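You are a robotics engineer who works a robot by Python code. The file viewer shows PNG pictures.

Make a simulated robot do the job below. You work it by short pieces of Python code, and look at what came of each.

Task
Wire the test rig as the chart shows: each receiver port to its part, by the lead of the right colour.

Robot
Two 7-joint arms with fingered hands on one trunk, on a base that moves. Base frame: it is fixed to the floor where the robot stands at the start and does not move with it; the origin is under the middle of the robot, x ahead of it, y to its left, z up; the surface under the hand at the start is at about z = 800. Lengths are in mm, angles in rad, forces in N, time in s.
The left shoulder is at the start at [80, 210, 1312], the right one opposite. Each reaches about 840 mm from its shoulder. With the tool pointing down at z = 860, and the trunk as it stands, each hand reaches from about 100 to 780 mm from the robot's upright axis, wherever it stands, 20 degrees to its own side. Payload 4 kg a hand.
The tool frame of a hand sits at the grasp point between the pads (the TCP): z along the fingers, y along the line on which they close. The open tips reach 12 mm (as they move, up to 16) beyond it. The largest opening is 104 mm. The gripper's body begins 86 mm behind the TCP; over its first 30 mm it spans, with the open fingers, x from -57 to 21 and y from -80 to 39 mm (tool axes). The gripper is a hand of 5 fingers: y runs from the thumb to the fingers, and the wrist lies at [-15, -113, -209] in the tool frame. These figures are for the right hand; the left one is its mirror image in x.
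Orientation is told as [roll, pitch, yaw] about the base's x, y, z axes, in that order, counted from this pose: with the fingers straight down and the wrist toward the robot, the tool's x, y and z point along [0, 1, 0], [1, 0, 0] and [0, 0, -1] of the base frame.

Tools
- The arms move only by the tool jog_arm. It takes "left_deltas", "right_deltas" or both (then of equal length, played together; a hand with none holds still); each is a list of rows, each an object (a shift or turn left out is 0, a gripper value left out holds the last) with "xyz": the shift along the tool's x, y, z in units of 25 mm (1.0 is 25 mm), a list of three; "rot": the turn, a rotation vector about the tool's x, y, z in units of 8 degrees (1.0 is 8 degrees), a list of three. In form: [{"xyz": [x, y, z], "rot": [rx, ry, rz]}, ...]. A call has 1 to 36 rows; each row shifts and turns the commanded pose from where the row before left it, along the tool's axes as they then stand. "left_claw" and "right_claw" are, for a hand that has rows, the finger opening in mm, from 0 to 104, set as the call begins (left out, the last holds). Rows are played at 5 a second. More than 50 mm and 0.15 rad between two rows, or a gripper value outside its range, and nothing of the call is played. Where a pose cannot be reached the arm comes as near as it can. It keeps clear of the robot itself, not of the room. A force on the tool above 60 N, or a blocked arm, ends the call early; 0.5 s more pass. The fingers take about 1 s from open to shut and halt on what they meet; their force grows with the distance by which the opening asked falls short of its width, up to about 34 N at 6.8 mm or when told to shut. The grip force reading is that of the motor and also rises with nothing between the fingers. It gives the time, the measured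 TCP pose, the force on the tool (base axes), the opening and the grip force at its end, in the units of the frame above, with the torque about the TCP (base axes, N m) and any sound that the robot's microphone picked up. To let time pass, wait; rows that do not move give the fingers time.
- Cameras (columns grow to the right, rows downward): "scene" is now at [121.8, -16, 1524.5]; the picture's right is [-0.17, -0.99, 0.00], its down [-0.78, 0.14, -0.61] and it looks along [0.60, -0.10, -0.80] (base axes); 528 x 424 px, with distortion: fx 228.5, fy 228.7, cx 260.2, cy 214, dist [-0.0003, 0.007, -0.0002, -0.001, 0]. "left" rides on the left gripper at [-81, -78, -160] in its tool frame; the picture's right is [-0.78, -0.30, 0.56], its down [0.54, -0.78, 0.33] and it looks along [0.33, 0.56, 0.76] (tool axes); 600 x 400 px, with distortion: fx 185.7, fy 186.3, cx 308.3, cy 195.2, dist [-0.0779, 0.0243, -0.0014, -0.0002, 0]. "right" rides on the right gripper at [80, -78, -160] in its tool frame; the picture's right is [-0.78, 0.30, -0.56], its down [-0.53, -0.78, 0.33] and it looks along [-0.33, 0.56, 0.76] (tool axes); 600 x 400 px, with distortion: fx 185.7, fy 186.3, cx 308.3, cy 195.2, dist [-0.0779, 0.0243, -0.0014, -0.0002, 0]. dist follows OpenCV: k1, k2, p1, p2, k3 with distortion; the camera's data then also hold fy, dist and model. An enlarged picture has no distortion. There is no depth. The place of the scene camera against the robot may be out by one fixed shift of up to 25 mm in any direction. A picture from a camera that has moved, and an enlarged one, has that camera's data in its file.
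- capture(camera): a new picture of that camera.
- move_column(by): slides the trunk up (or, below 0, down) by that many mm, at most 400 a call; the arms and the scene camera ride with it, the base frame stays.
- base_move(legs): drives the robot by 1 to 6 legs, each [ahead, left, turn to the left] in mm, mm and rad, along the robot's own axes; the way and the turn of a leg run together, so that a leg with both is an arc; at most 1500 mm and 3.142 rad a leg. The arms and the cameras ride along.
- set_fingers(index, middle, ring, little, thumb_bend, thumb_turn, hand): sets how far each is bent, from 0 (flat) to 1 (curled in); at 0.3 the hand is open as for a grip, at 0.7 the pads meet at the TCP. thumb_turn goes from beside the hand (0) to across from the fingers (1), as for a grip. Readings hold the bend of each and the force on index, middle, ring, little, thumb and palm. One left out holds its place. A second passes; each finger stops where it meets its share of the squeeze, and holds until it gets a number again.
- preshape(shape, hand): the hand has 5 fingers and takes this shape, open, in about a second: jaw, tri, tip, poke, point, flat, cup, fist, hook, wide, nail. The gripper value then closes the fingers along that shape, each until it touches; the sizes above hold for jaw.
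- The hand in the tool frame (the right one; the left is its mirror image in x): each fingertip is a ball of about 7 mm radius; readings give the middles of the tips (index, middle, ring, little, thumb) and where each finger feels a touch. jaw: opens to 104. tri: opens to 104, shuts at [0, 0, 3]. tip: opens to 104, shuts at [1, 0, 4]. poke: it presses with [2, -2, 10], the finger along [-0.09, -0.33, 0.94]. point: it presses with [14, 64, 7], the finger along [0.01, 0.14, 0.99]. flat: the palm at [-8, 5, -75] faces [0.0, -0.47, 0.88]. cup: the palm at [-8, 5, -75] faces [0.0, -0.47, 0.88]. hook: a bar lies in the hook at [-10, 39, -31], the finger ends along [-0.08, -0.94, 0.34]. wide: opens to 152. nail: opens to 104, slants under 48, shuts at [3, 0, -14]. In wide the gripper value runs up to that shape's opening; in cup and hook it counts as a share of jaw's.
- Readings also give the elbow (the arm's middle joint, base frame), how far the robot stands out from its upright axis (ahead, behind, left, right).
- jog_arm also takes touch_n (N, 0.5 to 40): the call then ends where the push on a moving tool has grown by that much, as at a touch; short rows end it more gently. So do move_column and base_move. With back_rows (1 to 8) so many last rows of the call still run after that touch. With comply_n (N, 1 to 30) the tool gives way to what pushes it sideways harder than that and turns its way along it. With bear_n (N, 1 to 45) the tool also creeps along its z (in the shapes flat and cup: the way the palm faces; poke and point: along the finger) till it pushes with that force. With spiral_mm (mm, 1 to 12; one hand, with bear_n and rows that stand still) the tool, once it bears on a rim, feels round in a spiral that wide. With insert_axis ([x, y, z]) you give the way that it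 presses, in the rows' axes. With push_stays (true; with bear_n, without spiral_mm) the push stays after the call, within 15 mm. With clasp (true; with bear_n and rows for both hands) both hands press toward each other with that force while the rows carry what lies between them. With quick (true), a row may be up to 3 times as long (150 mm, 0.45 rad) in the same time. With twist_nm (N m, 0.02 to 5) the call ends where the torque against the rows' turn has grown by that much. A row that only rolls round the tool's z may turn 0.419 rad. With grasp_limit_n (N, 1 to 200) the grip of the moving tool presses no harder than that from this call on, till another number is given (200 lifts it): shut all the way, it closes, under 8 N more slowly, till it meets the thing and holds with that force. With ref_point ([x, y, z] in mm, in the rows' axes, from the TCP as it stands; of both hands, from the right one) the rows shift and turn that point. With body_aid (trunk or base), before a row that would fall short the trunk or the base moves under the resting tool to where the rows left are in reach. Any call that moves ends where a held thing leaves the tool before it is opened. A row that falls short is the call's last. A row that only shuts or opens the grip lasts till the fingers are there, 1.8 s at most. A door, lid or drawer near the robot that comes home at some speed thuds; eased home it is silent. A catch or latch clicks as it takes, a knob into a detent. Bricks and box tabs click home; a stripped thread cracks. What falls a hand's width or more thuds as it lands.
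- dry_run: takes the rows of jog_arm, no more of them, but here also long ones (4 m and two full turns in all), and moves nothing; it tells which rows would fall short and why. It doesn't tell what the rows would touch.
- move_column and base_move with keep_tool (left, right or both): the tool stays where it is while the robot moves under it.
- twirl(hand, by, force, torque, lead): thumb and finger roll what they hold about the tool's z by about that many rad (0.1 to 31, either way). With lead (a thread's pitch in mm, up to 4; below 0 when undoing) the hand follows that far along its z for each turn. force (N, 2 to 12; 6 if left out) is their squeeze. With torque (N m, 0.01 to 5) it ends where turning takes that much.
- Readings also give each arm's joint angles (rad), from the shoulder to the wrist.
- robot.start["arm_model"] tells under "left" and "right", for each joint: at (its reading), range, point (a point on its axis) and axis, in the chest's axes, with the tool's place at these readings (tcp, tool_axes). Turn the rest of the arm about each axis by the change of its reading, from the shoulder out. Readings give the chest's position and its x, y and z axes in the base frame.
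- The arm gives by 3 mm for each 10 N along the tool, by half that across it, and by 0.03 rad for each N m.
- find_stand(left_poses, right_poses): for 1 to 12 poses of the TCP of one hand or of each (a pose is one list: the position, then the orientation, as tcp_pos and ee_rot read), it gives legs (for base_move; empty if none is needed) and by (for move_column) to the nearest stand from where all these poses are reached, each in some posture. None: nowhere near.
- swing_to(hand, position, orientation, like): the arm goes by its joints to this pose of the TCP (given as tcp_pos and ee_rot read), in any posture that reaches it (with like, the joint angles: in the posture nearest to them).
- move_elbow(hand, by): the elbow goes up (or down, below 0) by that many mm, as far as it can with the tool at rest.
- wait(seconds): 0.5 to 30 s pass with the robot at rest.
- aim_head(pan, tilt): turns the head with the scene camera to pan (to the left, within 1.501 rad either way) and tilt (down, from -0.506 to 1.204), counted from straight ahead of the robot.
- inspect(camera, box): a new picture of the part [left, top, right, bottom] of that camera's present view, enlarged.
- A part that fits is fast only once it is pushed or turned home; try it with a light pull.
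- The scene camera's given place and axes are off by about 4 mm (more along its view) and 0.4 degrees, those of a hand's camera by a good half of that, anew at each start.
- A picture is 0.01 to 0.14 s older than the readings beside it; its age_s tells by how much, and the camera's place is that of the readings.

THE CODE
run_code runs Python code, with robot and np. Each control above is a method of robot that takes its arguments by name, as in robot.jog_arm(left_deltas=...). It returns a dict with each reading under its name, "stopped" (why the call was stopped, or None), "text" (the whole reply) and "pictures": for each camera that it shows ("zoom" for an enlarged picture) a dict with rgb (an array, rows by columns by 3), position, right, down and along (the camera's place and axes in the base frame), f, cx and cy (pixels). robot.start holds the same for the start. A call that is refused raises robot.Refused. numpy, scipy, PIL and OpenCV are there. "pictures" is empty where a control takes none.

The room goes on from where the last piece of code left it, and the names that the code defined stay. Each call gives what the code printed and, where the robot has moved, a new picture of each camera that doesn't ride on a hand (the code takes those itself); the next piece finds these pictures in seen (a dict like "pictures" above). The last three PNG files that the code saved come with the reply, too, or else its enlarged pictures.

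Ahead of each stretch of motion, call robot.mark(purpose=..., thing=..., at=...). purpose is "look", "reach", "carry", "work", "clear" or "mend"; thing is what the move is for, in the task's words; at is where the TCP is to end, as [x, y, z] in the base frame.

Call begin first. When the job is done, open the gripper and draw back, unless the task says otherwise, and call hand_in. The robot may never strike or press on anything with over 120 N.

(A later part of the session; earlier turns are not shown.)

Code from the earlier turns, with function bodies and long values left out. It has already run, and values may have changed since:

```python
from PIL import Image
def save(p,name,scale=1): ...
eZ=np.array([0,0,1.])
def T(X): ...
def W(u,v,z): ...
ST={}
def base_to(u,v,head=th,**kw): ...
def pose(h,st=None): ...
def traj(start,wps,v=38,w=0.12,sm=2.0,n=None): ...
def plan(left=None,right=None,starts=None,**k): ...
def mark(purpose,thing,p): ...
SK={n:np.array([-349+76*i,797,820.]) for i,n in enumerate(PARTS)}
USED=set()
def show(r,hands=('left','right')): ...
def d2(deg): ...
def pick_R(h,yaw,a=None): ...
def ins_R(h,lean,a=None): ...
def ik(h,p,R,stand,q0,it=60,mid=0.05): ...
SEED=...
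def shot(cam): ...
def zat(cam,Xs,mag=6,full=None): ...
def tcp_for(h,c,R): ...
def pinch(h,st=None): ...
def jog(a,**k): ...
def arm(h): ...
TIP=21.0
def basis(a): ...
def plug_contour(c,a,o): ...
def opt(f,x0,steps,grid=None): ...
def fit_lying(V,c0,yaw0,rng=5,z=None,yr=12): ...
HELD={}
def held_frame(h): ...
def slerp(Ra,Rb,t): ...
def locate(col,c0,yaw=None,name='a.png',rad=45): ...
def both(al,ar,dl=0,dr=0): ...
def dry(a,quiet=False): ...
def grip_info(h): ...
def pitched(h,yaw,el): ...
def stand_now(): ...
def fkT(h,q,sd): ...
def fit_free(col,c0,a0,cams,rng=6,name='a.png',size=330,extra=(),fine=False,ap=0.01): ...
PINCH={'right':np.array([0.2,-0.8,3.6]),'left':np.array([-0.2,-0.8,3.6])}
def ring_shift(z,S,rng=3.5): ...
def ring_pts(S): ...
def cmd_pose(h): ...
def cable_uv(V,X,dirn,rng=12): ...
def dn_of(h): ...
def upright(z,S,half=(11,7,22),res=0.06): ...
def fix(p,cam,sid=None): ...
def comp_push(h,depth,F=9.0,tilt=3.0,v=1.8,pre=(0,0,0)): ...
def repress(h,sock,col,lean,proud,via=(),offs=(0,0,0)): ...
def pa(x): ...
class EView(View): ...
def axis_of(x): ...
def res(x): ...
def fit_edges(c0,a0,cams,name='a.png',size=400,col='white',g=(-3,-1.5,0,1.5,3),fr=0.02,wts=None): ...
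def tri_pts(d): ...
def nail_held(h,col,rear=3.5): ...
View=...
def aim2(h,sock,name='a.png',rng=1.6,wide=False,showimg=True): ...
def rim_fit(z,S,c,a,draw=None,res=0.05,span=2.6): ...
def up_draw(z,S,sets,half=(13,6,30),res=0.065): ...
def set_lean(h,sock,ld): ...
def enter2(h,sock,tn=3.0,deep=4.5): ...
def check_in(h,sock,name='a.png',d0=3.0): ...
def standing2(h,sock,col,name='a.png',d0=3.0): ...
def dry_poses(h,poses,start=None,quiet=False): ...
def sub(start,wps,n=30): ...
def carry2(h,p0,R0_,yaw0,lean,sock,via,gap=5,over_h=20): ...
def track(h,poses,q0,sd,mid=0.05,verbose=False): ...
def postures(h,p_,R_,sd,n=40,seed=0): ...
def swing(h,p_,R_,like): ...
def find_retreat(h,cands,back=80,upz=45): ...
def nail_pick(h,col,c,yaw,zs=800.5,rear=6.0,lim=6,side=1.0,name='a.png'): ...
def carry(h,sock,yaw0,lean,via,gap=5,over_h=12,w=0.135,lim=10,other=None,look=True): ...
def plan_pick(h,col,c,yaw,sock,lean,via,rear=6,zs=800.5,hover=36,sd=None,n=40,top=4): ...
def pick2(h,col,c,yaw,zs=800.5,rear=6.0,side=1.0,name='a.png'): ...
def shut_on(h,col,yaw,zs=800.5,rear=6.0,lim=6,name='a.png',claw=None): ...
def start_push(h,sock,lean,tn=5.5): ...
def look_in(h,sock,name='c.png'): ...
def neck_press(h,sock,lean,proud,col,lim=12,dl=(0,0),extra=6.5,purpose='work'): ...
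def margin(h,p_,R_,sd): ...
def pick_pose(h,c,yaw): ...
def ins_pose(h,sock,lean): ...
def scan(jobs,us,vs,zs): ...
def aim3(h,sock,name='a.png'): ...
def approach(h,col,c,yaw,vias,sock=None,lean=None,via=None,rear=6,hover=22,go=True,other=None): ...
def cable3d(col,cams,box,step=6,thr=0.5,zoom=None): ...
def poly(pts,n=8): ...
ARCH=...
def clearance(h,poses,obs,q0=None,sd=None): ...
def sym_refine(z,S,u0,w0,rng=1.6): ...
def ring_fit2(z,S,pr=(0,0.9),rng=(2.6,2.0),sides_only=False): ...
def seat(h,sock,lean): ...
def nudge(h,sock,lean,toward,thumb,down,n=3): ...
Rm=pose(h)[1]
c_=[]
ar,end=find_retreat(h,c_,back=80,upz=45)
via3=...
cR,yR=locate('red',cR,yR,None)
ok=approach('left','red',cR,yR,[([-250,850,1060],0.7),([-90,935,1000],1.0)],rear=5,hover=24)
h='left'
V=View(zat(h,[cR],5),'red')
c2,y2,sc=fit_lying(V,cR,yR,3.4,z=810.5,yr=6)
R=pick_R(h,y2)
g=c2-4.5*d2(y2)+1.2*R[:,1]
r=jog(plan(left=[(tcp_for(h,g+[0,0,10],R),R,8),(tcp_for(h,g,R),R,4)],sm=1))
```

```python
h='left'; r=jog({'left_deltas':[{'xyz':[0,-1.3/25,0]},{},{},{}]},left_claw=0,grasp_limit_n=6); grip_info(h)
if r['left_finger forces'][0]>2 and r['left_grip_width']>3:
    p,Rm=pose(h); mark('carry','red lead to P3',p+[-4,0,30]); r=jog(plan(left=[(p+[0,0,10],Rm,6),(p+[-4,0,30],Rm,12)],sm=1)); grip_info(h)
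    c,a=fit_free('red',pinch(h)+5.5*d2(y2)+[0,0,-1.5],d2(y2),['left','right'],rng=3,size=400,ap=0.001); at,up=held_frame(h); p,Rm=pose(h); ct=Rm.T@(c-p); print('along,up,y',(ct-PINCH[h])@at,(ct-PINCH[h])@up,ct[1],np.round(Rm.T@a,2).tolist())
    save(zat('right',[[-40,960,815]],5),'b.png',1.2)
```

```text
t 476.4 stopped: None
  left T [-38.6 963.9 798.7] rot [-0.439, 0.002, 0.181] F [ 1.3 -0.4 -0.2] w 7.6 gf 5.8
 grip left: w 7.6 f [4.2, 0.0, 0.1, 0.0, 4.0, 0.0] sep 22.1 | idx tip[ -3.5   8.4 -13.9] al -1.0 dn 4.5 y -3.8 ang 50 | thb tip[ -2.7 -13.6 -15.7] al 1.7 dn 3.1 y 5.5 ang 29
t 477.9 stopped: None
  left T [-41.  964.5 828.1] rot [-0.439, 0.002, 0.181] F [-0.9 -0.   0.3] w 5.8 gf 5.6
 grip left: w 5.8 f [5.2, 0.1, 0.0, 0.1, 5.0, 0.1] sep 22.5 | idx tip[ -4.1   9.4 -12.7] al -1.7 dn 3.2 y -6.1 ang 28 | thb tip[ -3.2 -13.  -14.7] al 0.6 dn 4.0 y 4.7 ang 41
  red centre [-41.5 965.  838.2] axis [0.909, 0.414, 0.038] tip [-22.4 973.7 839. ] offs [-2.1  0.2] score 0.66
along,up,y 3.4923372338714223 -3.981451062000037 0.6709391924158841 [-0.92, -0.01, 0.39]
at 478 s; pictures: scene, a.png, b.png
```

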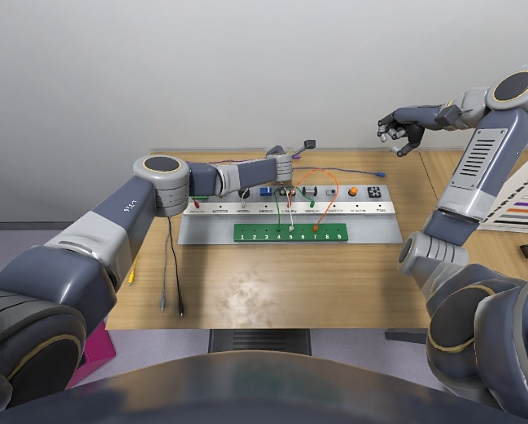

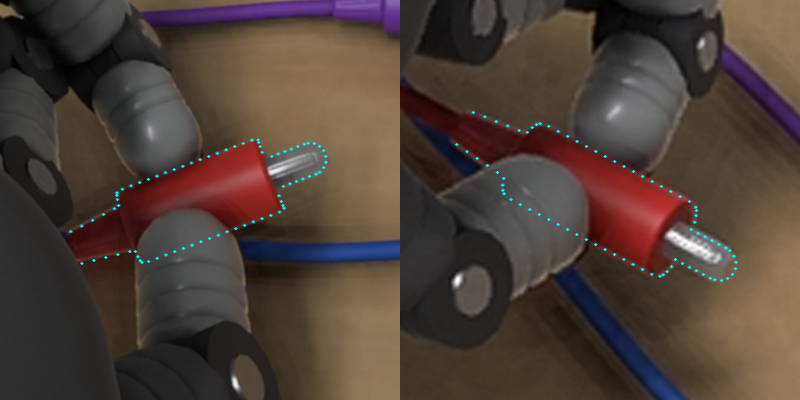

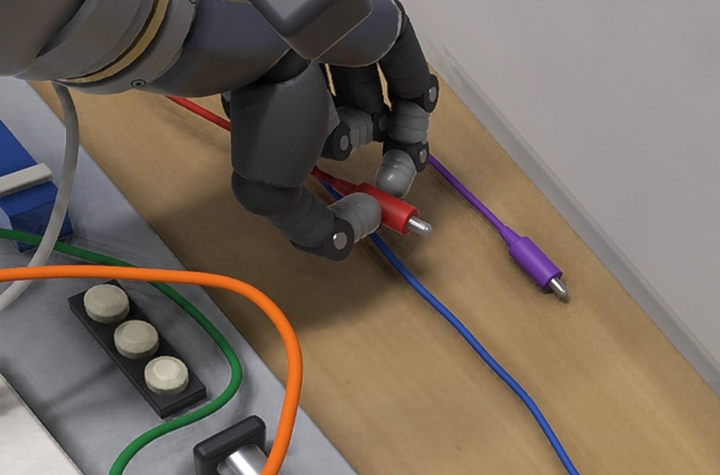

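```python
h='left'; nail_held(h,'red',4.2); HELD[h]['c']=HELD[h]['c']-0.3*held_frame(h)[1]
via3=[([-70,958,920],0.08,-8),([-135,920,1005],0.35,-30),([-172,840,1025],0.62,-55),([-165,745,985],0.88,-80),([-132,708,915],1,-90,28)]
ok=carry(h,'P3',y2,-117,via3); save(zat('scene',[[-200,800,860]],3.5),'b.png',1.3)
```

```text
rows 31
t 484.4 stopped: None
  left T [-113.7  722.3  849.8] rot [1.135, 0.001, -2.299] F [-0.5 -0.8 -0.1] w 4.1 gf 9.2
 grip left: w 4.1 f [8.3, 0.0, 0.0, 0.0, 8.5, 0.0] sep 20.3 | idx tip[ -5.    8.1 -12.9] al 0.0 dn 4.5 y -4.1 ang 48 | thb tip[ -2.7 -11.9 -15.2] al 2.3 dn 4.4 y 4.9 ang 42
  left q [1.39, 0.55, -2.34, 1.57, -1.1, 0.27, 0.12] elbow [-524.   433.  1042.6]
  off target [ 0.1 -1.5  0.9]
  tie [-0.6  0.8  0.7] score 0.37
  fit along,side,lean [ 5.  -3.6  1.6] score 0.59 | rim lean -8.8 score 0.54 dz 0.9
  tip - socket: side -1.8 depth -4.5 up 1.1; lever 30.1
at 484 s; pictures: scene, a.png, b.png
```

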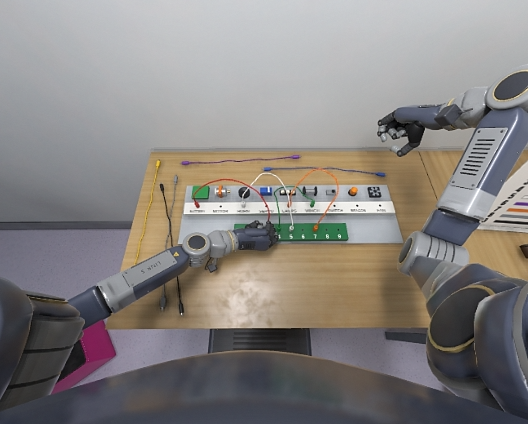

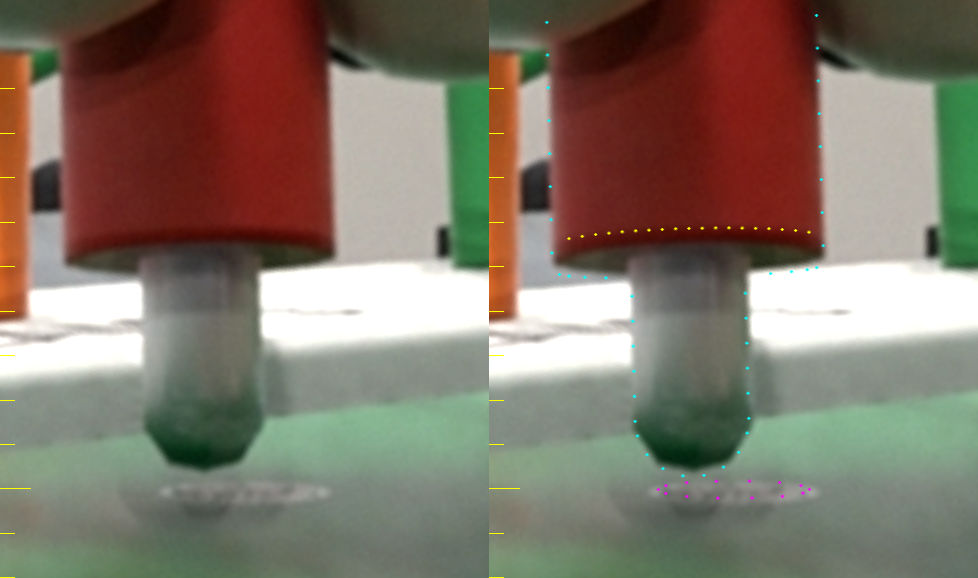

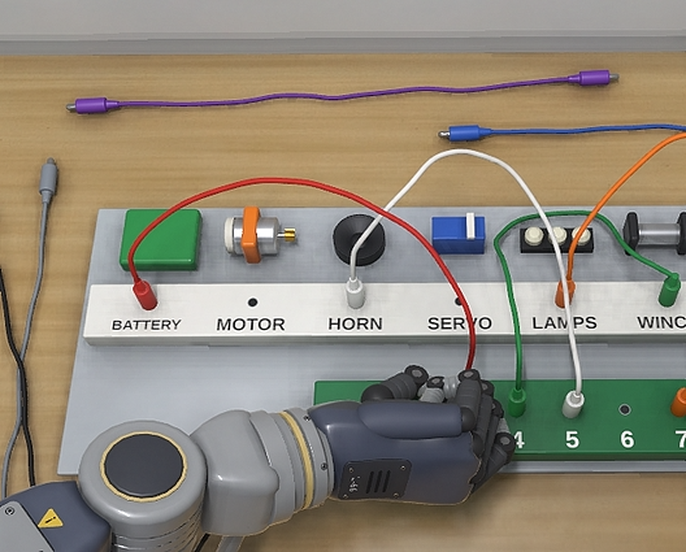

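```python
h='left'; S=SK['P3']; H=HELD[h]; zr=zat('right',[S+[0,0,10]],6); V=EView(zr,'red'); c,a=H['fit']; print(V.o)
Image.fromarray(np.hstack([up_draw(zr,S,[],(22,14,40),0.09),up_draw(zr,S,[(plug_contour(c,a,V.o)[0],(0,255,255)),(np.array(ring_pts(S)),(255,0,255))],(22,14,40),0.09)])).save('a.png')
z=zat(h,[S+[0,0,16]],6); Image.fromarray(upright(z,S,(22,5,50),0.08)).save('b.png')
```

```text
[ 167.9  762.6 1217.8]
at 484 s; pictures: a.png, b.png
```

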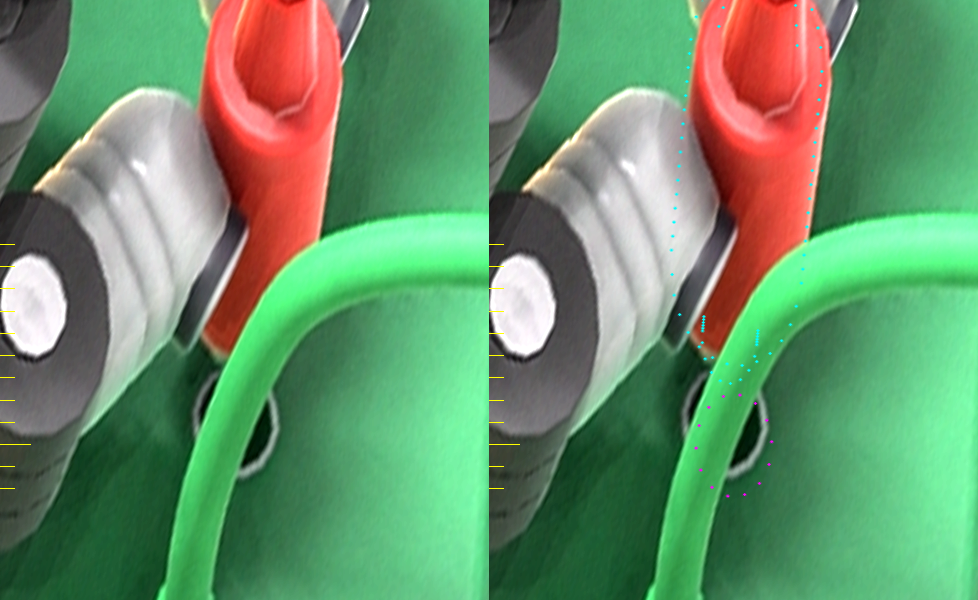

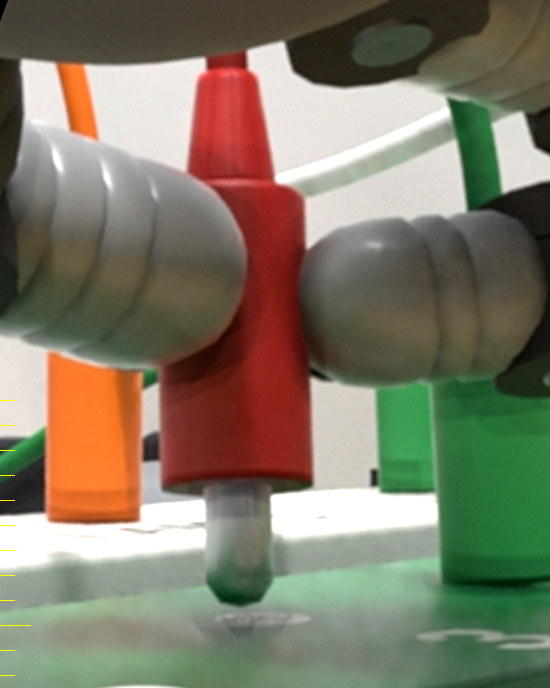

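```python
o=T(zr['position']); er=np.cross(S-o,eZ); er/=np.linalg.norm(er); zr2=dict(zr); zr2['position']=zr['position']-W(*(-0.63*er+2.07*eZ))
zl=dict(z); zl['position']=z['position']-W(*H['tie']); Vl=EView(zl,'red'); Vr=View(zr2,'red'); e1,e2=H['e']
def pa(x): a=-eZ+np.tan(np.radians(x[3]))*e1+np.tan(np.radians(x[4]))*e2; a/=np.linalg.norm(a); return S+x[0]*e1+x[1]*e2+x[2]*eZ-TIP*a,a
f=lambda x,mm: Vl.score(*pa(x),mm)+Vr.score(*pa(x),mm)-0.002*(x[4]+9.5)**2
x,sc=opt(f,[-1.8,-2,1.1,1.4,-9.5],[.3,1,.3,1,1],[[0],np.arange(-5,5.1,1),[0],[0],[0]]); print(x,sc); c,a=pa(x)
ph=np.linspace(0,6.28,30); b1,b2=basis(a)[1:]; top=c-12*a+6*(np.outer(np.cos(ph),b1)+np.outer(np.sin(ph),b2))
Image.fromarray(up_draw(zr2,S,[(plug_contour(c,a,Vr.o)[0],(0,255,255)),(top,(255,255,0)),(np.array(ring_pts(S)),(255,0,255))],(22,10,60),0.1)).save('a.png')
```

```text
[-1.7 -3.5  1.3  1.9 -9.6] 0.8953652383687688
at 484 s; pictures: a.png
```

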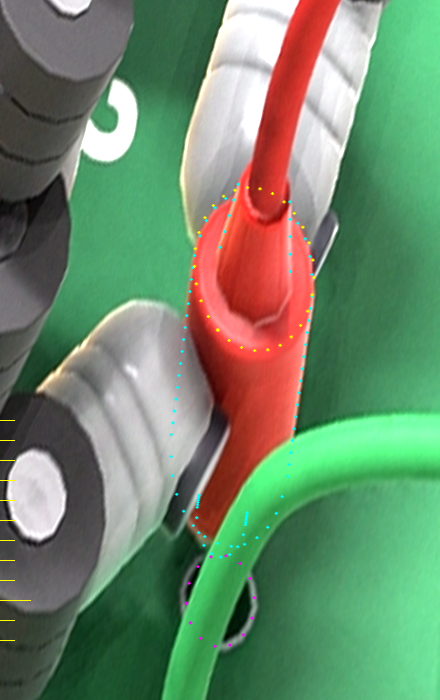

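```python
H['fit']=(c,a); H['lean']=(x[3],x[4]); H['off']=c+TIP*a-S; H['lev']=(c-pinch(h))@a+TIP; print(H['lev'])
r=enter2(h,'P3',tn=3.0); pr=look_in(h,'P3')
```

```text
29.16618830062396
t 486.7 stopped: stopped in row 9 (left hand): the force on the tool changed by as much as was asked; the commanded pose now lies on the row's line, as far along as the tool got
  left T [-113.2  720.4  844.9] rot [1.143, 0.025, -2.3] F [ 1.5 -0.   1.8] w 3.6 gf 9.7
 grip left: w 3.6 f [9.4, 0.0, 0.0, 0.0, 7.9, 0.0] sep 20.3 | idx tip[ -5.    8.1 -12.9] al 1.2 dn 4.9 y -4.3 ang 49 | thb tip[ -2.7 -11.9 -15.2] al 1.6 dn 4.8 y 3.6 ang 53
  in by 3.6, moved [ 0.5 -1.9 -4.9] planned [ 0.7 -2.7 -5.8]
  seen: proud 5.8 side 1.3 pin leans 0.7 score 0.57
at 487 s; pictures: scene, c.png
```

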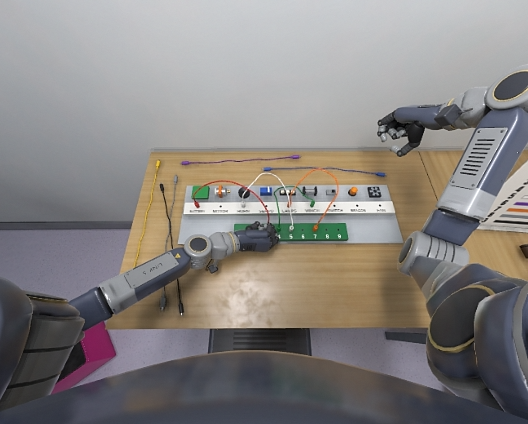

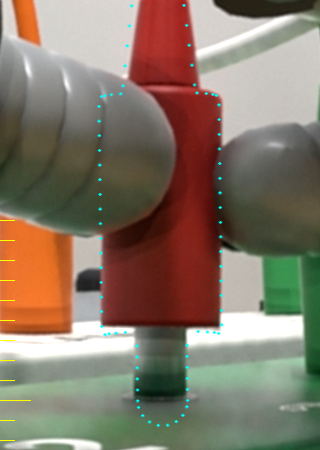

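```python
def neck_press(h,sock,lean,proud,col,lim=12,dl=(0,0),extra=8.0,purpose='work'):
    S=SK[sock]; Ri=ins_R(h,lean); pn=S+[0,0,proud+24+6.5]+(1.2+dl[0])*Ri[:,1]+dl[1]*d2(lean); st=cmd_pose(h); p,Rm=pose(h); tg=tcp_for(h,pn,Ri)
    mark(purpose,'%s lead into %s'%(col,sock),tg-[0,0,proud])
    r=jog(plan(**{h:[(p+[0,0,0.6],Rm,0.5),(0.5*(p+tg),Ri,7),(tg,Ri,7)]},starts={h:st},sm=1),**{h+'_claw':18}); d=pn-pinch(h); print('  off',d,ST[h+'_finger forces'])
    z=zat(h,[S+[0,0,16]],6); im0=upright(z,S,(16,5,46),0.1); d=np.clip(d*0.5,-1.5,1.5)
    a=comp_push(h,proud+extra,F=6,tilt=1.5,v=2.4,pre=0.9*d2(lean)); a[h+'_deltas']=[{'xyz':(pose(h)[1].T@d/25).tolist()},{},{}]+a[h+'_deltas']; z0=pose(h)[0][2]
    r=jog(a,**{h+'_claw':0},grasp_limit_n=lim); grip_info(h); print('  down',z0-pose(h)[0][2])
    z=zat(h,[S+[0,0,16]],6); Image.fromarray(np.hstack([im0,upright(z,S,(16,5,46),0.1)])).save('a.png'); return r
pr=start_push(h,'P3',-117,tn=4.5)
```

```text
t 488.1 stopped: stopped in row 4 (left hand): the force on the tool changed by as much as was asked; the commanded pose now lies on the row's line, as far along as the tool got
  left T [-113.6  722.   841.7] rot [1.147, 0.006, -2.298] F [-0.8  0.4 -0.6] w 4.0 gf 10.0
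 grip left: w 4.0 f [8.4, 0.1, 0.1, 0.1, 10.1, 0.0] sep 20.6 | idx tip[ -3.2   8.3 -13.3] al 0.0 dn 5.1 y -4.1 ang 51 | thb tip[ -4.3 -12.2 -15.1] al -0.3 dn 5.8 y 3.6 ang 58
  down 3.199999999999932
  seen: proud 4.6 side -0.4 pin leans 3.2 score 0.60
at 488 s; pictures: scene, c.png
```

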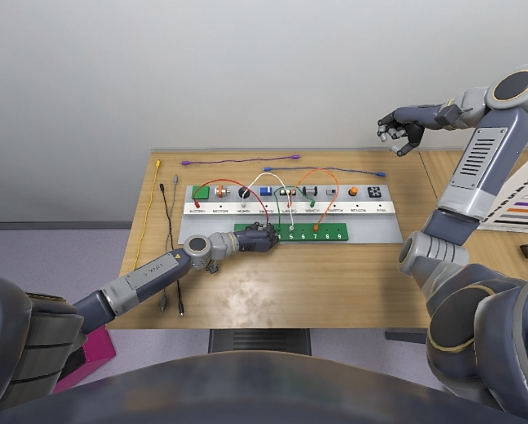

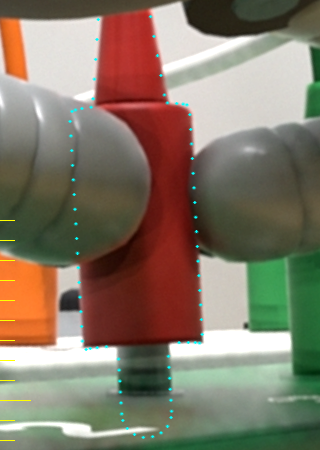

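```python
r=neck_press('left','P3',-117,4.8,'red')
if 'snap' in r['text']: USED.add('P3')
```

```text
t 490.3 stopped: None
  left T [-112.6  726.5  854.7] rot [1.138, 0.001, -2.301] F [-0.4 -0.1 -0.2] w 18.6 gf 0.1
  off [ 0.4  0.3 -0.6] [0.0, 0.0, 0.0, 0.0, 0.0, 0.1]
t 493.4 stopped: None
  left T [-110.   727.5  847.7] rot [1.14, -0.03, -2.304] F [ 0.1 -0.2 13.5] w 3.1 gf 12.1
  ! heard: snap
 grip left: w 3.1 f [15.4, 0.0, 0.0, 0.0, 10.0, 0.0] sep 18.0 | idx tip[ -3.4   6.8 -13.5] al 3.6 dn 1.1 y -3.1 ang 19 | thb tip[ -1.3 -11.  -14.5] al 4.7 dn 1.3 y 5.1 ang 15
  down 7.0
at 493 s; pictures: scene, a.png
```

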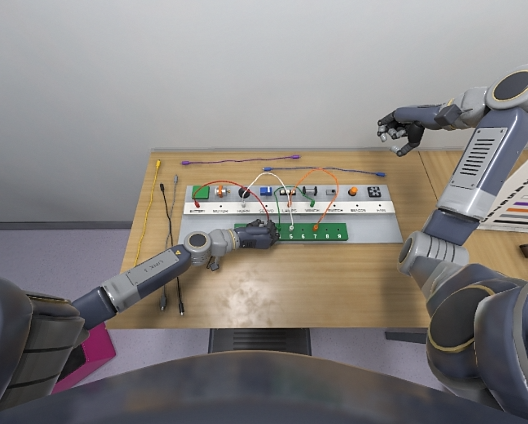

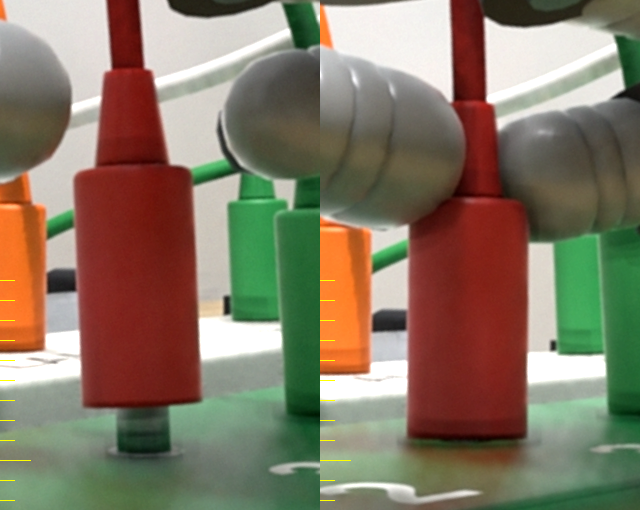

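```python
ANG=60.0
bL,byL=locate('blue',[-103,964],None,'a.png',35); bR,byR=locate('blue',[312,950],None,'b.png',50)
def margin(h,p_,R_,sd):
    b=-1;Pb=None
    for s_ in SEED[h]+[[-0.2,0.2,0,1.4,1.2,-0.9,-2.5],[1.2,0.5,-2.2,1.5,-1.1,0.2,0.1]]:
        q,e,m,P=ik(h,p_,R_,sd,s_,40)
        if e<2 and min(m.min(),0.6)>b: b=float(min(m.min(),0.6)); Pb=P
        if b>=0.45: break
    return b,(Pb if Pb is not None else P)[5]
jobs=[('left',pick_pose('left',bR,byR)),('left',ins_pose('left','SERVO',-120)),('right',pick_pose('right',bL,byL)),('right',ins_pose('right','P2',240))]
scan(jobs,(120,50,-30),(310,350),(1290,1210))
```

```text
blue at [-114.   964.3  806.8] yaw 183.3 score 0.56
  blue at [301.2 938.2 806.8] yaw 349.4 score 0.51
(120, 310, 1290) [-1, 0.6, -1, 0.27] wrist ahead [515, 408, 536, 209]
(50, 310, 1290) [-1, 0.6, -1, 0.6] wrist ahead [520, 408, 537, 209]
(-30, 310, 1290) [-1, 0.53, 0.12, 0.6] wrist ahead [323, 408, 547, 209]
(120, 350, 1290) [0.23, 0.44, -1, 0.37] wrist ahead [497, 368, 494, 169]
(50, 350, 1290) [-1, 0.49, 0.14, 0.6] wrist ahead [484, 368, 507, 169]
(-30, 350, 1290) [-1, 0.56, 0.53, 0.6] wrist ahead [467, 368, 507, 169]
(120, 310, 1210) [0.35, 0.55, -1, 0.6] wrist ahead [537, 408, 498, 209]
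(50, 310, 1210) [-1, 0.59, 0.28, 0.59] wrist ahead [521, 408, 547, 209]
(-30, 310, 1210) [-1, 0.6, 0.6, 0.6] wrist ahead [454, 408, 547, 209]
(120, 350, 1210) [0.6, 0.38, 0.22, 0.57] wrist ahead [497, 368, 507, 169]
(50, 350, 1210) [0.28, 0.43, 0.6, 0.52] wrist ahead [497, 368, 507, 169]
(-30, 350, 1210) [-1, 0.51, 0.6, 0.6] wrist ahead [466, 368, 507, 169]
at 493 s; pictures: a.png, b.png
```

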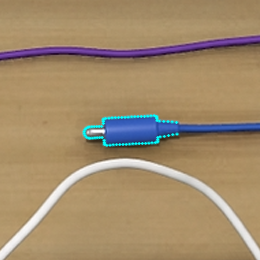

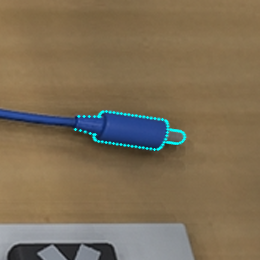

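```python
h='left'; Rm=pose(h)[1]; Rl=pick_R(h,byR); c_=[]
for mid in ([-190,720,1050],[-170,760,1050]):
    c_.append([(np.array([-175,660,985.]),slerp(Rm,Rl,0.2),34),(np.array(mid,float),slerp(Rm,Rl,0.55),42),(np.array([-10,905,1055.]),Rl,42)])
al,end=find_retreat(h,c_,back=75,upz=40); print(end[0],len(al['left_deltas']))
pr_=np.array([235,815,1290.]); ar=plan(right=[(pr_,pitched('right',200,0))],v=30); a=both(al,ar,dr=2)
if dry(a,True):
    mark('clear','red lead in port 3',end[0]); r=jog(a,left_claw=21); arm('left'); arm('right')
    for hh in ('left','right'):
        p_,R_,P_=fkT(hh,ST[hh+'_joint angles'],stand_now()); print(hh,'wrist',P_[5],'elbow',P_[3])
    save(zat('scene',[[-200,800,860]],3.5),'b.png',1.3)
```

```text
dry: left hand would fall short: row 9, 10 (row 9: joint 3 at its end (1 is at the shoulder); short by 4.0 mm and 0.0 rad; another posture of the arm reaches the last pose; with body_aid the robot looks for a place from which the rows are in reach)
 dry: left hand would fall short: row 9, 10 (row 9: joint 3 at its end (1 is at the shoulder); short by 4.0 mm and 0.0 rad; another posture of the arm reaches the last pose; with body_aid the robot looks for a place from which the rows are in reach)
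Traceback (most recent call last):
  File "code196", line 5, in <module>
    al,end=find_retreat(h,c_,back=75,upz=40); print(end[0],len(al['left_deltas']))
                                                    ~~~^^^
TypeError: 'NoneType' object is not subscriptable
at 493 s; pictures: scene
```

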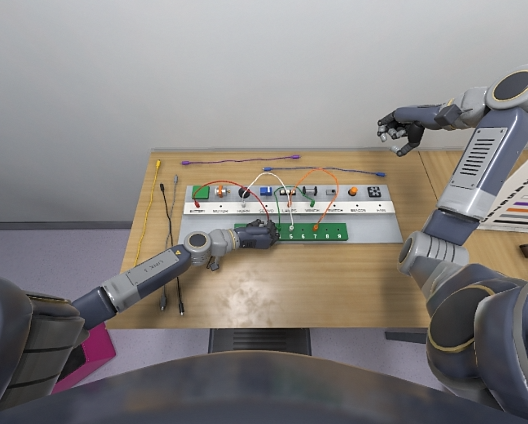

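```python
h='left'; Rm=pose(h)[1]; al=None
for back,upz,m1,t1 in ((55,45,[-150,690,985],0.15),(50,40,[-140,700,975],0.05),(45,35,[-135,700,985],0.25)):
    al,end=find_retreat(h,[[(np.array(m1,float),slerp(Rm,Rl,t1),34),(np.array([-120,780,1060.]),slerp(Rm,Rl,0.55),42),(np.array([-10,905,1055.]),Rl,42)]],back=back,upz=upz)
    if al: break
print(back,end[0],len(al['left_deltas']))
pr_=np.array([235,815,1290.]); ar=plan(right=[(pr_,pitched('right',200,0))],v=30); a=both(al,ar,dr=2)
if dry(a,True):
    mark('clear','red lead in port 3',end[0]); r=jog(a,left_claw=21); arm('left'); arm('right')
    for hh in ('left','right'):
        p_,R_,P_=fkT(hh,ST[hh+'_joint angles'],stand_now()); print(hh,'wrist',P_[5],'elbow',P_[3])
    save(zat('scene',[[-200,800,860]],3.5),'b.png',1.3)
```

```text
55 [ -10.  905. 1055.] 29
t 500.3 stopped: None
  left T [ -10.1  905.2 1053. ] rot [-0.518, 0.002, -0.446] F [0.4 0.4 1.2] w 21.4 gf 0.0
  right T [ 235.4  815.5 1289.7] rot [0.527, 0.002, 0.091] F [-0.   0.1  0.3] w 21.4 gf 0.0
  left q [0.18, 1.34, -1.51, 1.3, 0.99, -0.83, 1.24] elbow [-424.   698.7 1224.9]
  right q [1.11, 1.5, -0.65, 1.1, 1.75, -1.86, -0.04] elbow [ 340.9  536.6 1255.3]
left wrist [-148.7  813.5 1227.9] elbow [-427.2  700.2 1223.2]
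right wrist [ 381.3  745.4 1466.1] elbow [ 336.6  536.  1255. ]
at 500 s; pictures: scene, b.png
```

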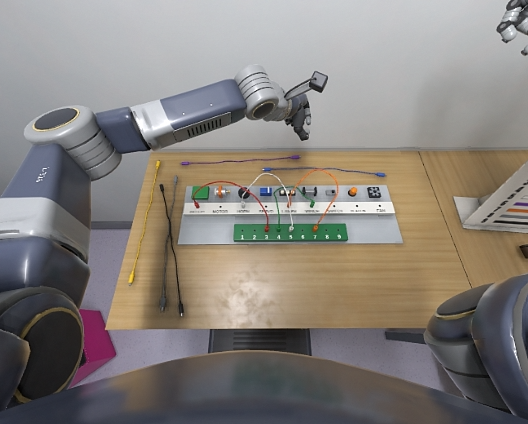

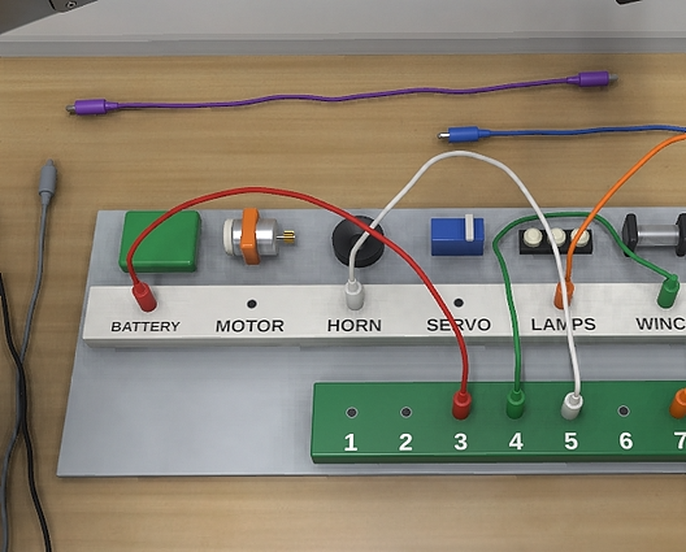

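```python
mark('reach','blue lead',[236,915,990]); r=base_to(112,343)
if not r['stopped']:
    r=robot.move_column(by=-65); show(r); print(stand_now())
    bR,byR=locate('blue',bR,byR,'b.png')
    viaS=[([280,930,900],0.04,-4),([130,880,1020],0.3,-28),([-30,770,1040],0.62,-58),([-135,705,975],0.9,-83),([-140,735,915],1,-90,30),([-124,788,885],1,-90,20)]
    ok=approach('left','blue',bR,byR,[],'SERVO',-120,viaS,go=False); print(ok)
```

```text
leg [  11.2 -257.5] 0.0026912707048392104
t 502.9 stopped: None
  left T [ 243.5  917.2 1052.2] rot [-0.518, 0.003, -0.443] F [ 0.1  0.  -0.4] w 21.4 gf 0.1
  right T [ 489.4  827.3 1289.7] rot [0.526, 0.001, 0.094] F [ 0.5 -1.   0.1] w 21.4 gf 0.0
base [108.4 345.3   0. ] -14.610423775835992
t 504.2 stopped: None
  left T [242.7 917.4 987.5] rot [-0.52, 0.003, -0.443] F [-0.3 -0.2  0. ] w 21.4 gf 0.1
  right T [ 489.4  827.  1225.2] rot [0.524, 0.002, 0.094] F [0.  0.7 0.3] w 21.4 gf 0.1
(np.float64(109.03492865870115), np.float64(349.5145558634715), np.float64(1227.0), np.float64(0.30416778319017396))
  blue at [302.4 938.4 806.8] yaw 348.9 score 0.54
 approach rows 9
 carry rows 72
 dry: left hand would fall short: row 16, 17, 18, 19, 20, 21, 22, 23 (row 16: joint 4, 6 at its end (1 is at the shoulder); short by 27.0 mm and 0.349 rad; another posture of the arm reaches the last pose; with body_aid the robot looks for a place from which the rows are in reach)
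False
at 504 s; pictures: scene, b.png
```

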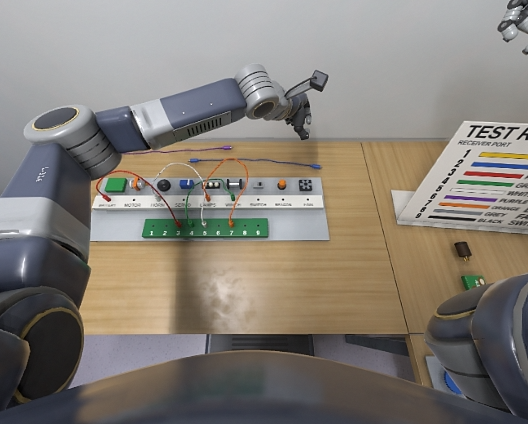

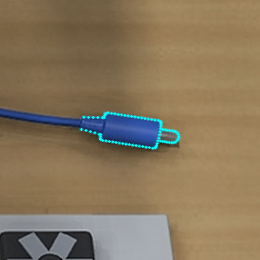

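```python
byR=byR-360
ok=approach('left','blue',bR,byR,[],'SERVO',-120,viaS,go=False); print(ok)
R=pick_R('left',byR); p0=tcp_for('left',np.r_[bR[:2]-6*d2(byR)[:2],808.5],R); nail_held('left','blue',6)
ARCH['red']=poly([[-120,715,856],[-128,740,905],[-160,770,945],[-215,795,965],[-275,810,960],[-330,812,915],[-348,801,856]])
ARCH['orange']=poly([[-44,801,856],[-35,830,890],[10,880,905],[60,895,900],[95,850,895],[65,770,885],[32,715,856]])
ps=traj((p0,R),carry2('left',p0,R,byR,-120,'SERVO',viaS),w=0.135)
q0=track('left',traj(pose('left'),[(p0,R)]),ST['left_joint angles'],stand_now(),mid=0)[-1][0]
for k in ARCH: print(k,[c[0] for c in clearance('left',ps,ARCH[k],q0)])
print(clearance('left',ps[-6:],np.array([SK[k]+[0,0,zz] for k in ('P3','P4','HORN','LAMPS') for zz in (20,32)]),track('left',ps,q0,stand_now(),mid=0)[-6][0]))
```

```text
approach rows 9
 carry rows 32
True
white [88, 89, 90, 94, 104, 115, 126, 139, 156, 173, 189, 176, 149, 124, 102, 81, 67, 56, 49, 51, 56, 64, 64, 56, 50, 38, 29, 18, 12, 10, 9, 10]
red [137, 137, 136, 136, 142, 150, 158, 170, 184, 199, 214, 222, 229, 203, 178, 156, 134, 113, 91, 71, 54, 42, 25, 0, 7, -3, 6, 0, -7, -13, -18, -17]
orange [40, 43, 54, 76, 102, 114, 120, 112, 101, 95, 98, 101, 105, 111, 121, 127, 131, 130, 127, 128, 135, 140, 133, 113, 94, 78, 64, 53, 47, 44, 43, 43]
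[(47, 3), (39, 4), (33, 4), (26, 4), (22, 4), (20, 4)]
at 504 s; pictures: scene
```

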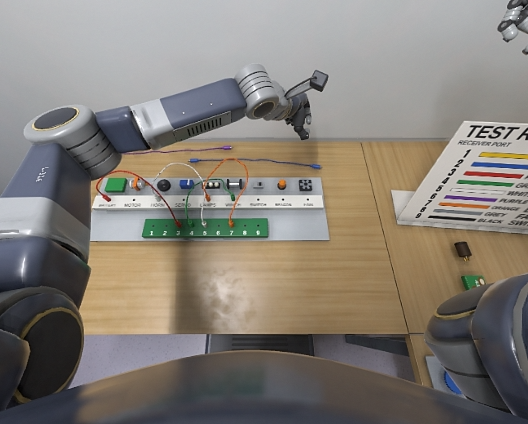

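```python
h='left'; viaS=[([280,930,900],0.04,-4),([130,880,1015],0.3,-28),([-20,790,1050],0.65,-60),([-103,772,1025],0.95,-86),([-110,785,940],1,-90,30),([-117,797,890],1,-90,20)]
ok=approach(h,'blue',bR,byR,[],'SERVO',-120,viaS)
y2=pick2(h,'blue',bR,byR,side=2.5) if ok else None; print(y2)
```

```text
approach rows 9
 carry rows 32
t 506.5 stopped: None
  left T [301.2 937.1 815.2] rot [-0.521, 0.005, -0.448] F [-0.2  0.7  0.1] w 21.4 gf 0.0
  left q [-0.17, 1.08, -1.53, 0.7, 0.96, -0.44, 1.09] elbow [ -75.6  690.9 1086.7]
  off target [-0.2 -1.8 -1.9]
  hand camera [303.9 937.9 806.7] -11.3 score 0.38 pinch [296.4 937.8 828.9]
 down: pinch [299.  945.3 811.3] [0.0, 0.0, 0.0, 0.0, 0.0, 0.0] None
 on table: pinch [298.3 944.3 807.9] [0.1, 0.0, 0.1, 0.1, 1.7, 0.0] [None, None, None, None, [1.5, -21.6, -7.0]]
 shut: pinch [298.8 943.7 808.5]
 grip left: w 6.3 f [6.6, 0.1, 0.0, 0.0, 6.7, 0.1] sep 22.6 | idx tip[ -4.5   9.1 -13.2] al -0.5 dn 2.0 y -3.7 ang 29 | thb tip[ -3.  -13.3 -15.5] al 0.2 dn 1.5 y 4.8 ang 17
  held: rear 5.8 yaw off -2.7 score 0.48
-11.289484549403896
at 512 s; pictures: scene, c.png, a.png
```

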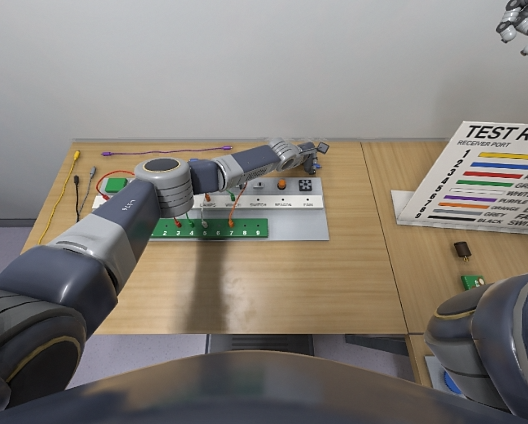

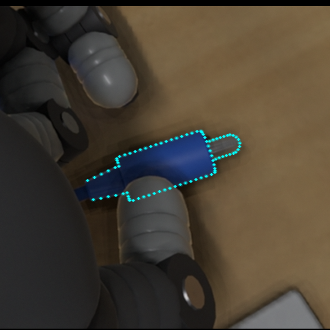

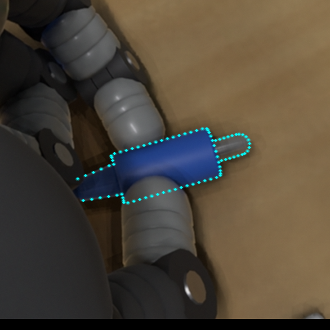

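```python
ok=carry(h,'SERVO',y2,-120,viaS,gap=7,lim=7); save(zat('scene',[[-140,820,860]],3.5),'b.png',1.3); save(shot(h),'c.png',1.3)
```

```text
rows 32
t 519.0 stopped: None
  left T [-113.1  810.9  852. ] rot [1.044, 0.001, -2.356] F [ 0.1 -0.1 -0.9] w 5.3 gf 3.5
 grip left: w 5.3 f [3.6, 0.1, 0.0, 0.1, 3.4, 0.1] sep 22.9 | idx tip[ -4.5   9.1 -13.2] al -0.6 dn 1.5 y -5.3 ang 16 | thb tip[ -3.7 -13.7 -14.6] al -0.8 dn 1.8 y 5.6 ang 17
  left q [1.51, 0.8, -1.69, 1.39, 2.02, -1.18, -2.87] elbow [-318.1  419.5 1018.2]
  off target [-0.1  0.7 -0.3]
  tie [-0.8  1.2  1.3] score 0.13
  fit along,side,lean [ 3.  -3.1 -2.8] score 0.46 | rim lean -13.6 score 0.28 dz 2.2
  tip - socket: side -4.8 depth -0.7 up 3.7; lever 31.1
at 521 s; pictures: scene, a.png, b.png, c.png
```

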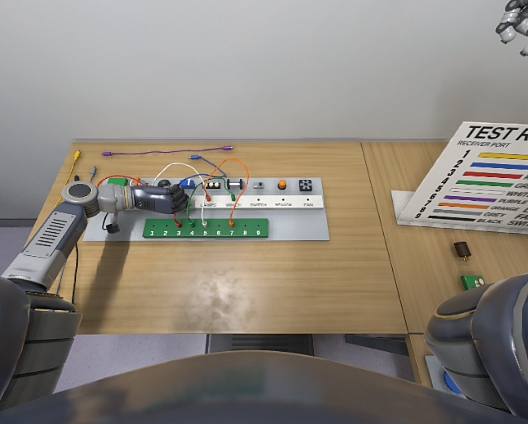

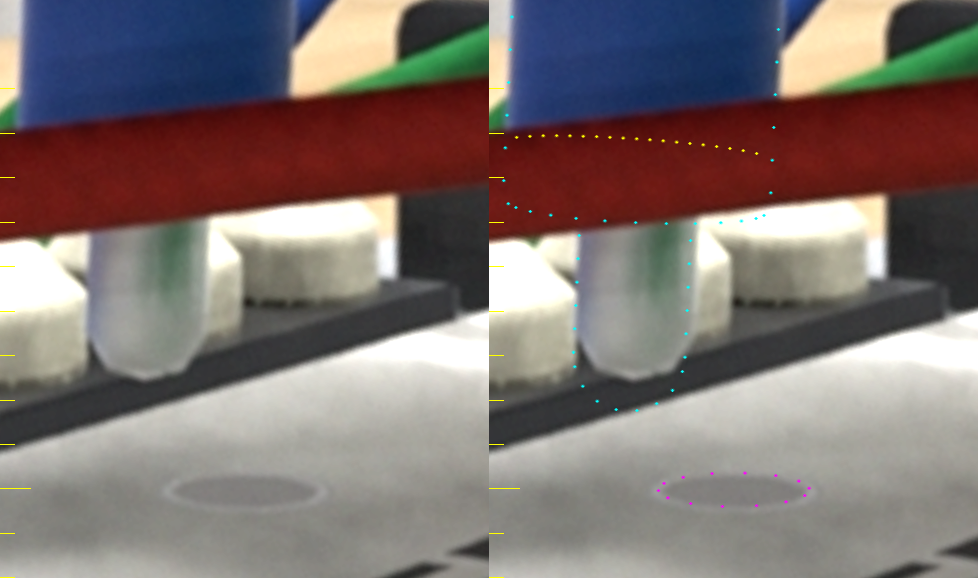

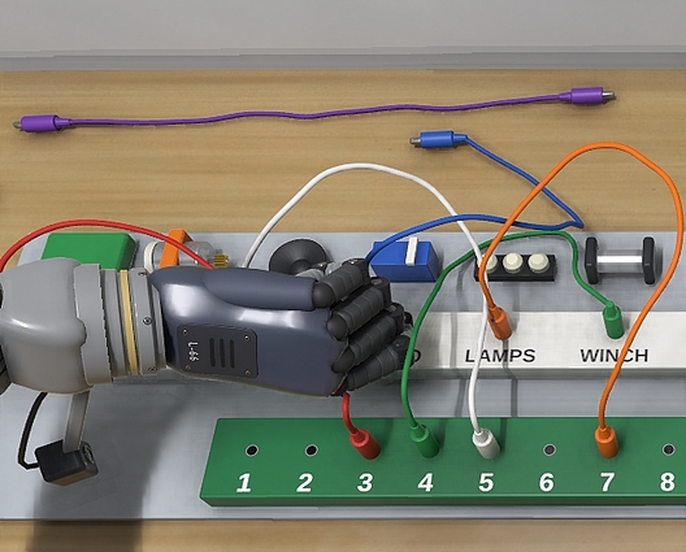

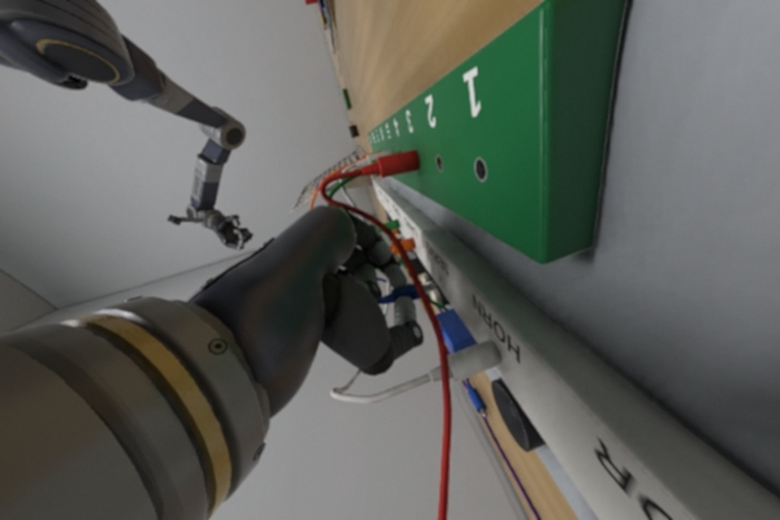

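```python
h='left'; S=SK['SERVO']; H=HELD[h]; z=zat(h,[S+[0,0,22]],6); z['position']=z['position']-W(*H['tie']); Image.fromarray(upright(z,S+[0,0,0],(22,5,52),0.07)).save('b.png'); print(T(z['position'])-S)
zr=zat('right',[S+[0,0,10]],6); V=EView(zr,'blue'); c,a=H['fit']; print(V.o)
Image.fromarray(np.hstack([up_draw(zr,S,[],(30,14,50),0.13),up_draw(zr,S,[(plug_contour(c,a,V.o)[0],(0,255,255)),(np.array(ring_pts(S)),(255,0,255))],(30,14,50),0.13)])).save('a.png')
```

```text
[-149.8 -102.1   40. ]
[ 524.9  759.9 1403. ]
at 526 s; pictures: b.png, a.png
```

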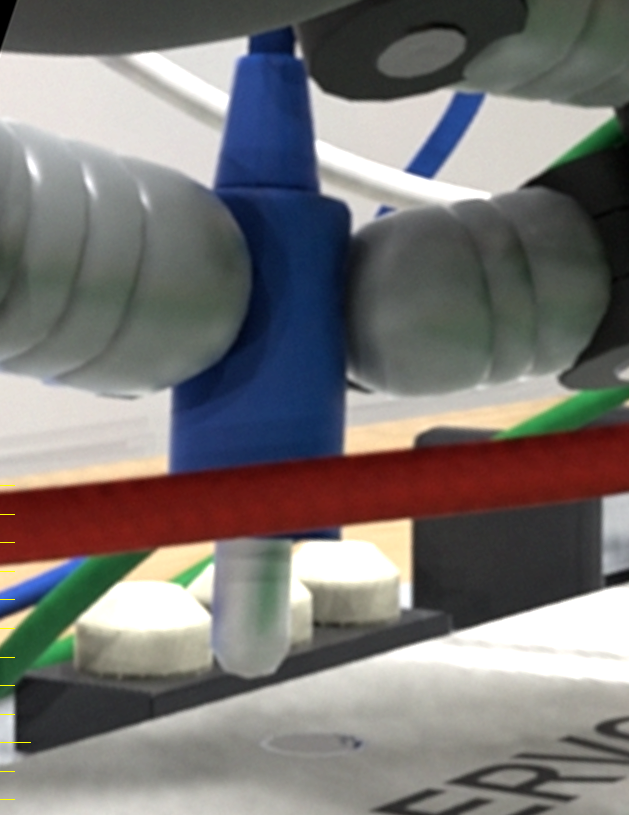

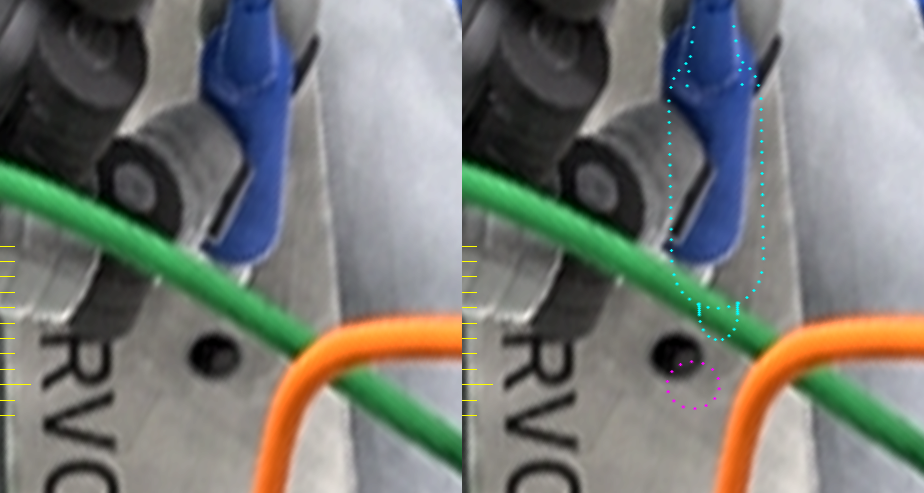

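```python
def two_view(h,sock,cm,tie2=None,prior=(-5,0.0003),name='a.png',rng=5):
    H=HELD[h]; S=SK[sock]; col=H['col']; zl=zat(h,[S+[0,0,18]],6); zl['position']=zl['position']-W(*H['tie']); zr=zat(cm,[S+[0,0,10]],6); o=T(zr['position']); er=np.cross(S-o,eZ); er/=np.linalg.norm(er)
    if tie2 is None: d,sc,_=ring_shift(zr,S,rng); print('  tie in',cm,d,'%.2f'%sc)
    else: d=tie2[0]*er+tie2[1]*eZ
    zr['position']=zr['position']-W(*d); Vl=View(zl,col) if col not in('white','grey','black') else EView(zl,col); Vr=View(zr,col); e1,e2=H['e']; off=H['off']
    def pa(x): a=-eZ+np.tan(np.radians(x[3]))*e1+np.tan(np.radians(x[4]))*e2; a/=np.linalg.norm(a); return S+x[0]*e1+x[1]*e2+x[2]*eZ-TIP*a,a
    f=lambda x,mm: Vl.score(*pa(x),mm)+Vr.score(*pa(x),mm)-prior[1]*(x[4]-prior[0])**2
    x,sc=opt(f,[off@e1,-2,off[2],H['lean'][0],prior[0]],[.3,1,.3,1,2],[[0],np.arange(-6,6.1,1.5),[-1.2,0,1.2],[0],[-6,0,6]]); c,a=pa(x); print('  two views: side %.1f depth %.1f up %.1f lean %.1f %.1f'%tuple(x),'score %.2f'%sc)
    H['fit']=(c,a); H['lean']=(x[3],x[4]); H['off']=c+TIP*a-S; H['lev']=(c-pinch(h))@a+TIP
    ph=np.linspace(0,6.28,30); b1,b2=basis(a)[1:]; top=c-12*a+6*(np.outer(np.cos(ph),b1)+np.outer(np.sin(ph),b2)); ring=np.array(ring_pts(S))
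    Image.fromarray(np.hstack([up_draw(z_,S,[(plug_contour(c,a,V.o)[0],(0,255,255)),(top,(255,255,0)),(ring,(255,0,255))],(20,8,56),0.11) for z_,V in((zl,Vl),(zr,Vr))])).save(name)
H['off']=H['off']+0.5*H['e'][0]+[0,0,1.2]; two_view('left','SERVO','right',(-2.1,3.8),prior=(-8,0.0002))
```

```text
two views: side -4.5 depth -3.2 up 5.3 lean -1.8 -9.4 score 0.67
at 530 s; pictures: a.png
```

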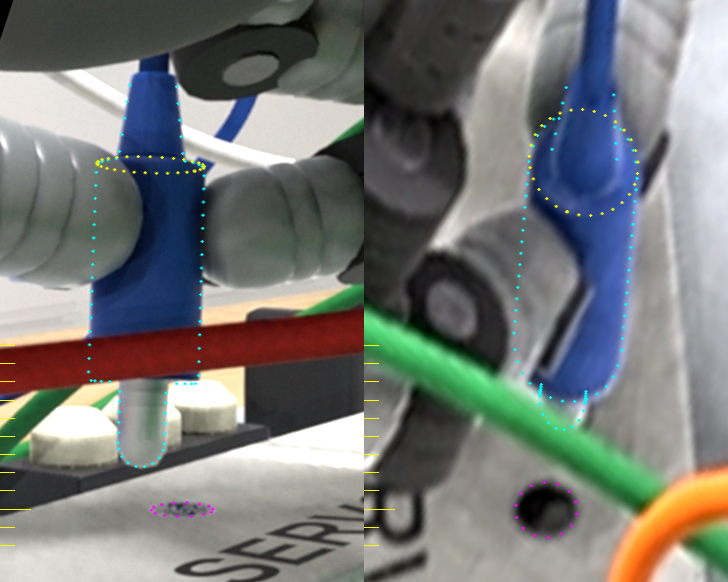

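```python
h='left'; r=enter2(h,'SERVO',tn=3.0); pr=look_in(h,'SERVO')
```

```text
t 532.1 stopped: None
  left T [-112.   806.3  843.1] rot [1.033, -0.025, -2.354] F [0.7 0.7 1.5] w 5.0 gf 6.6
 grip left: w 5.0 f [6.6, 0.1, 0.0, 0.0, 6.1, 0.1] sep 21.5 | idx tip[ -2.9   7.5 -12.9] al -0.1 dn 2.4 y -2.4 ang 45 | thb tip[ -1.7 -13.9 -14.9] al 2.3 dn 3.3 y 5.7 ang 30
  in by 3.6, moved [ 1.1 -4.6 -8.9] planned [ 1.1 -3.9 -9.8]
  seen: proud 6.7 side -0.3 pin leans -2.0 score 0.57
at 532 s; pictures: scene, c.png
```

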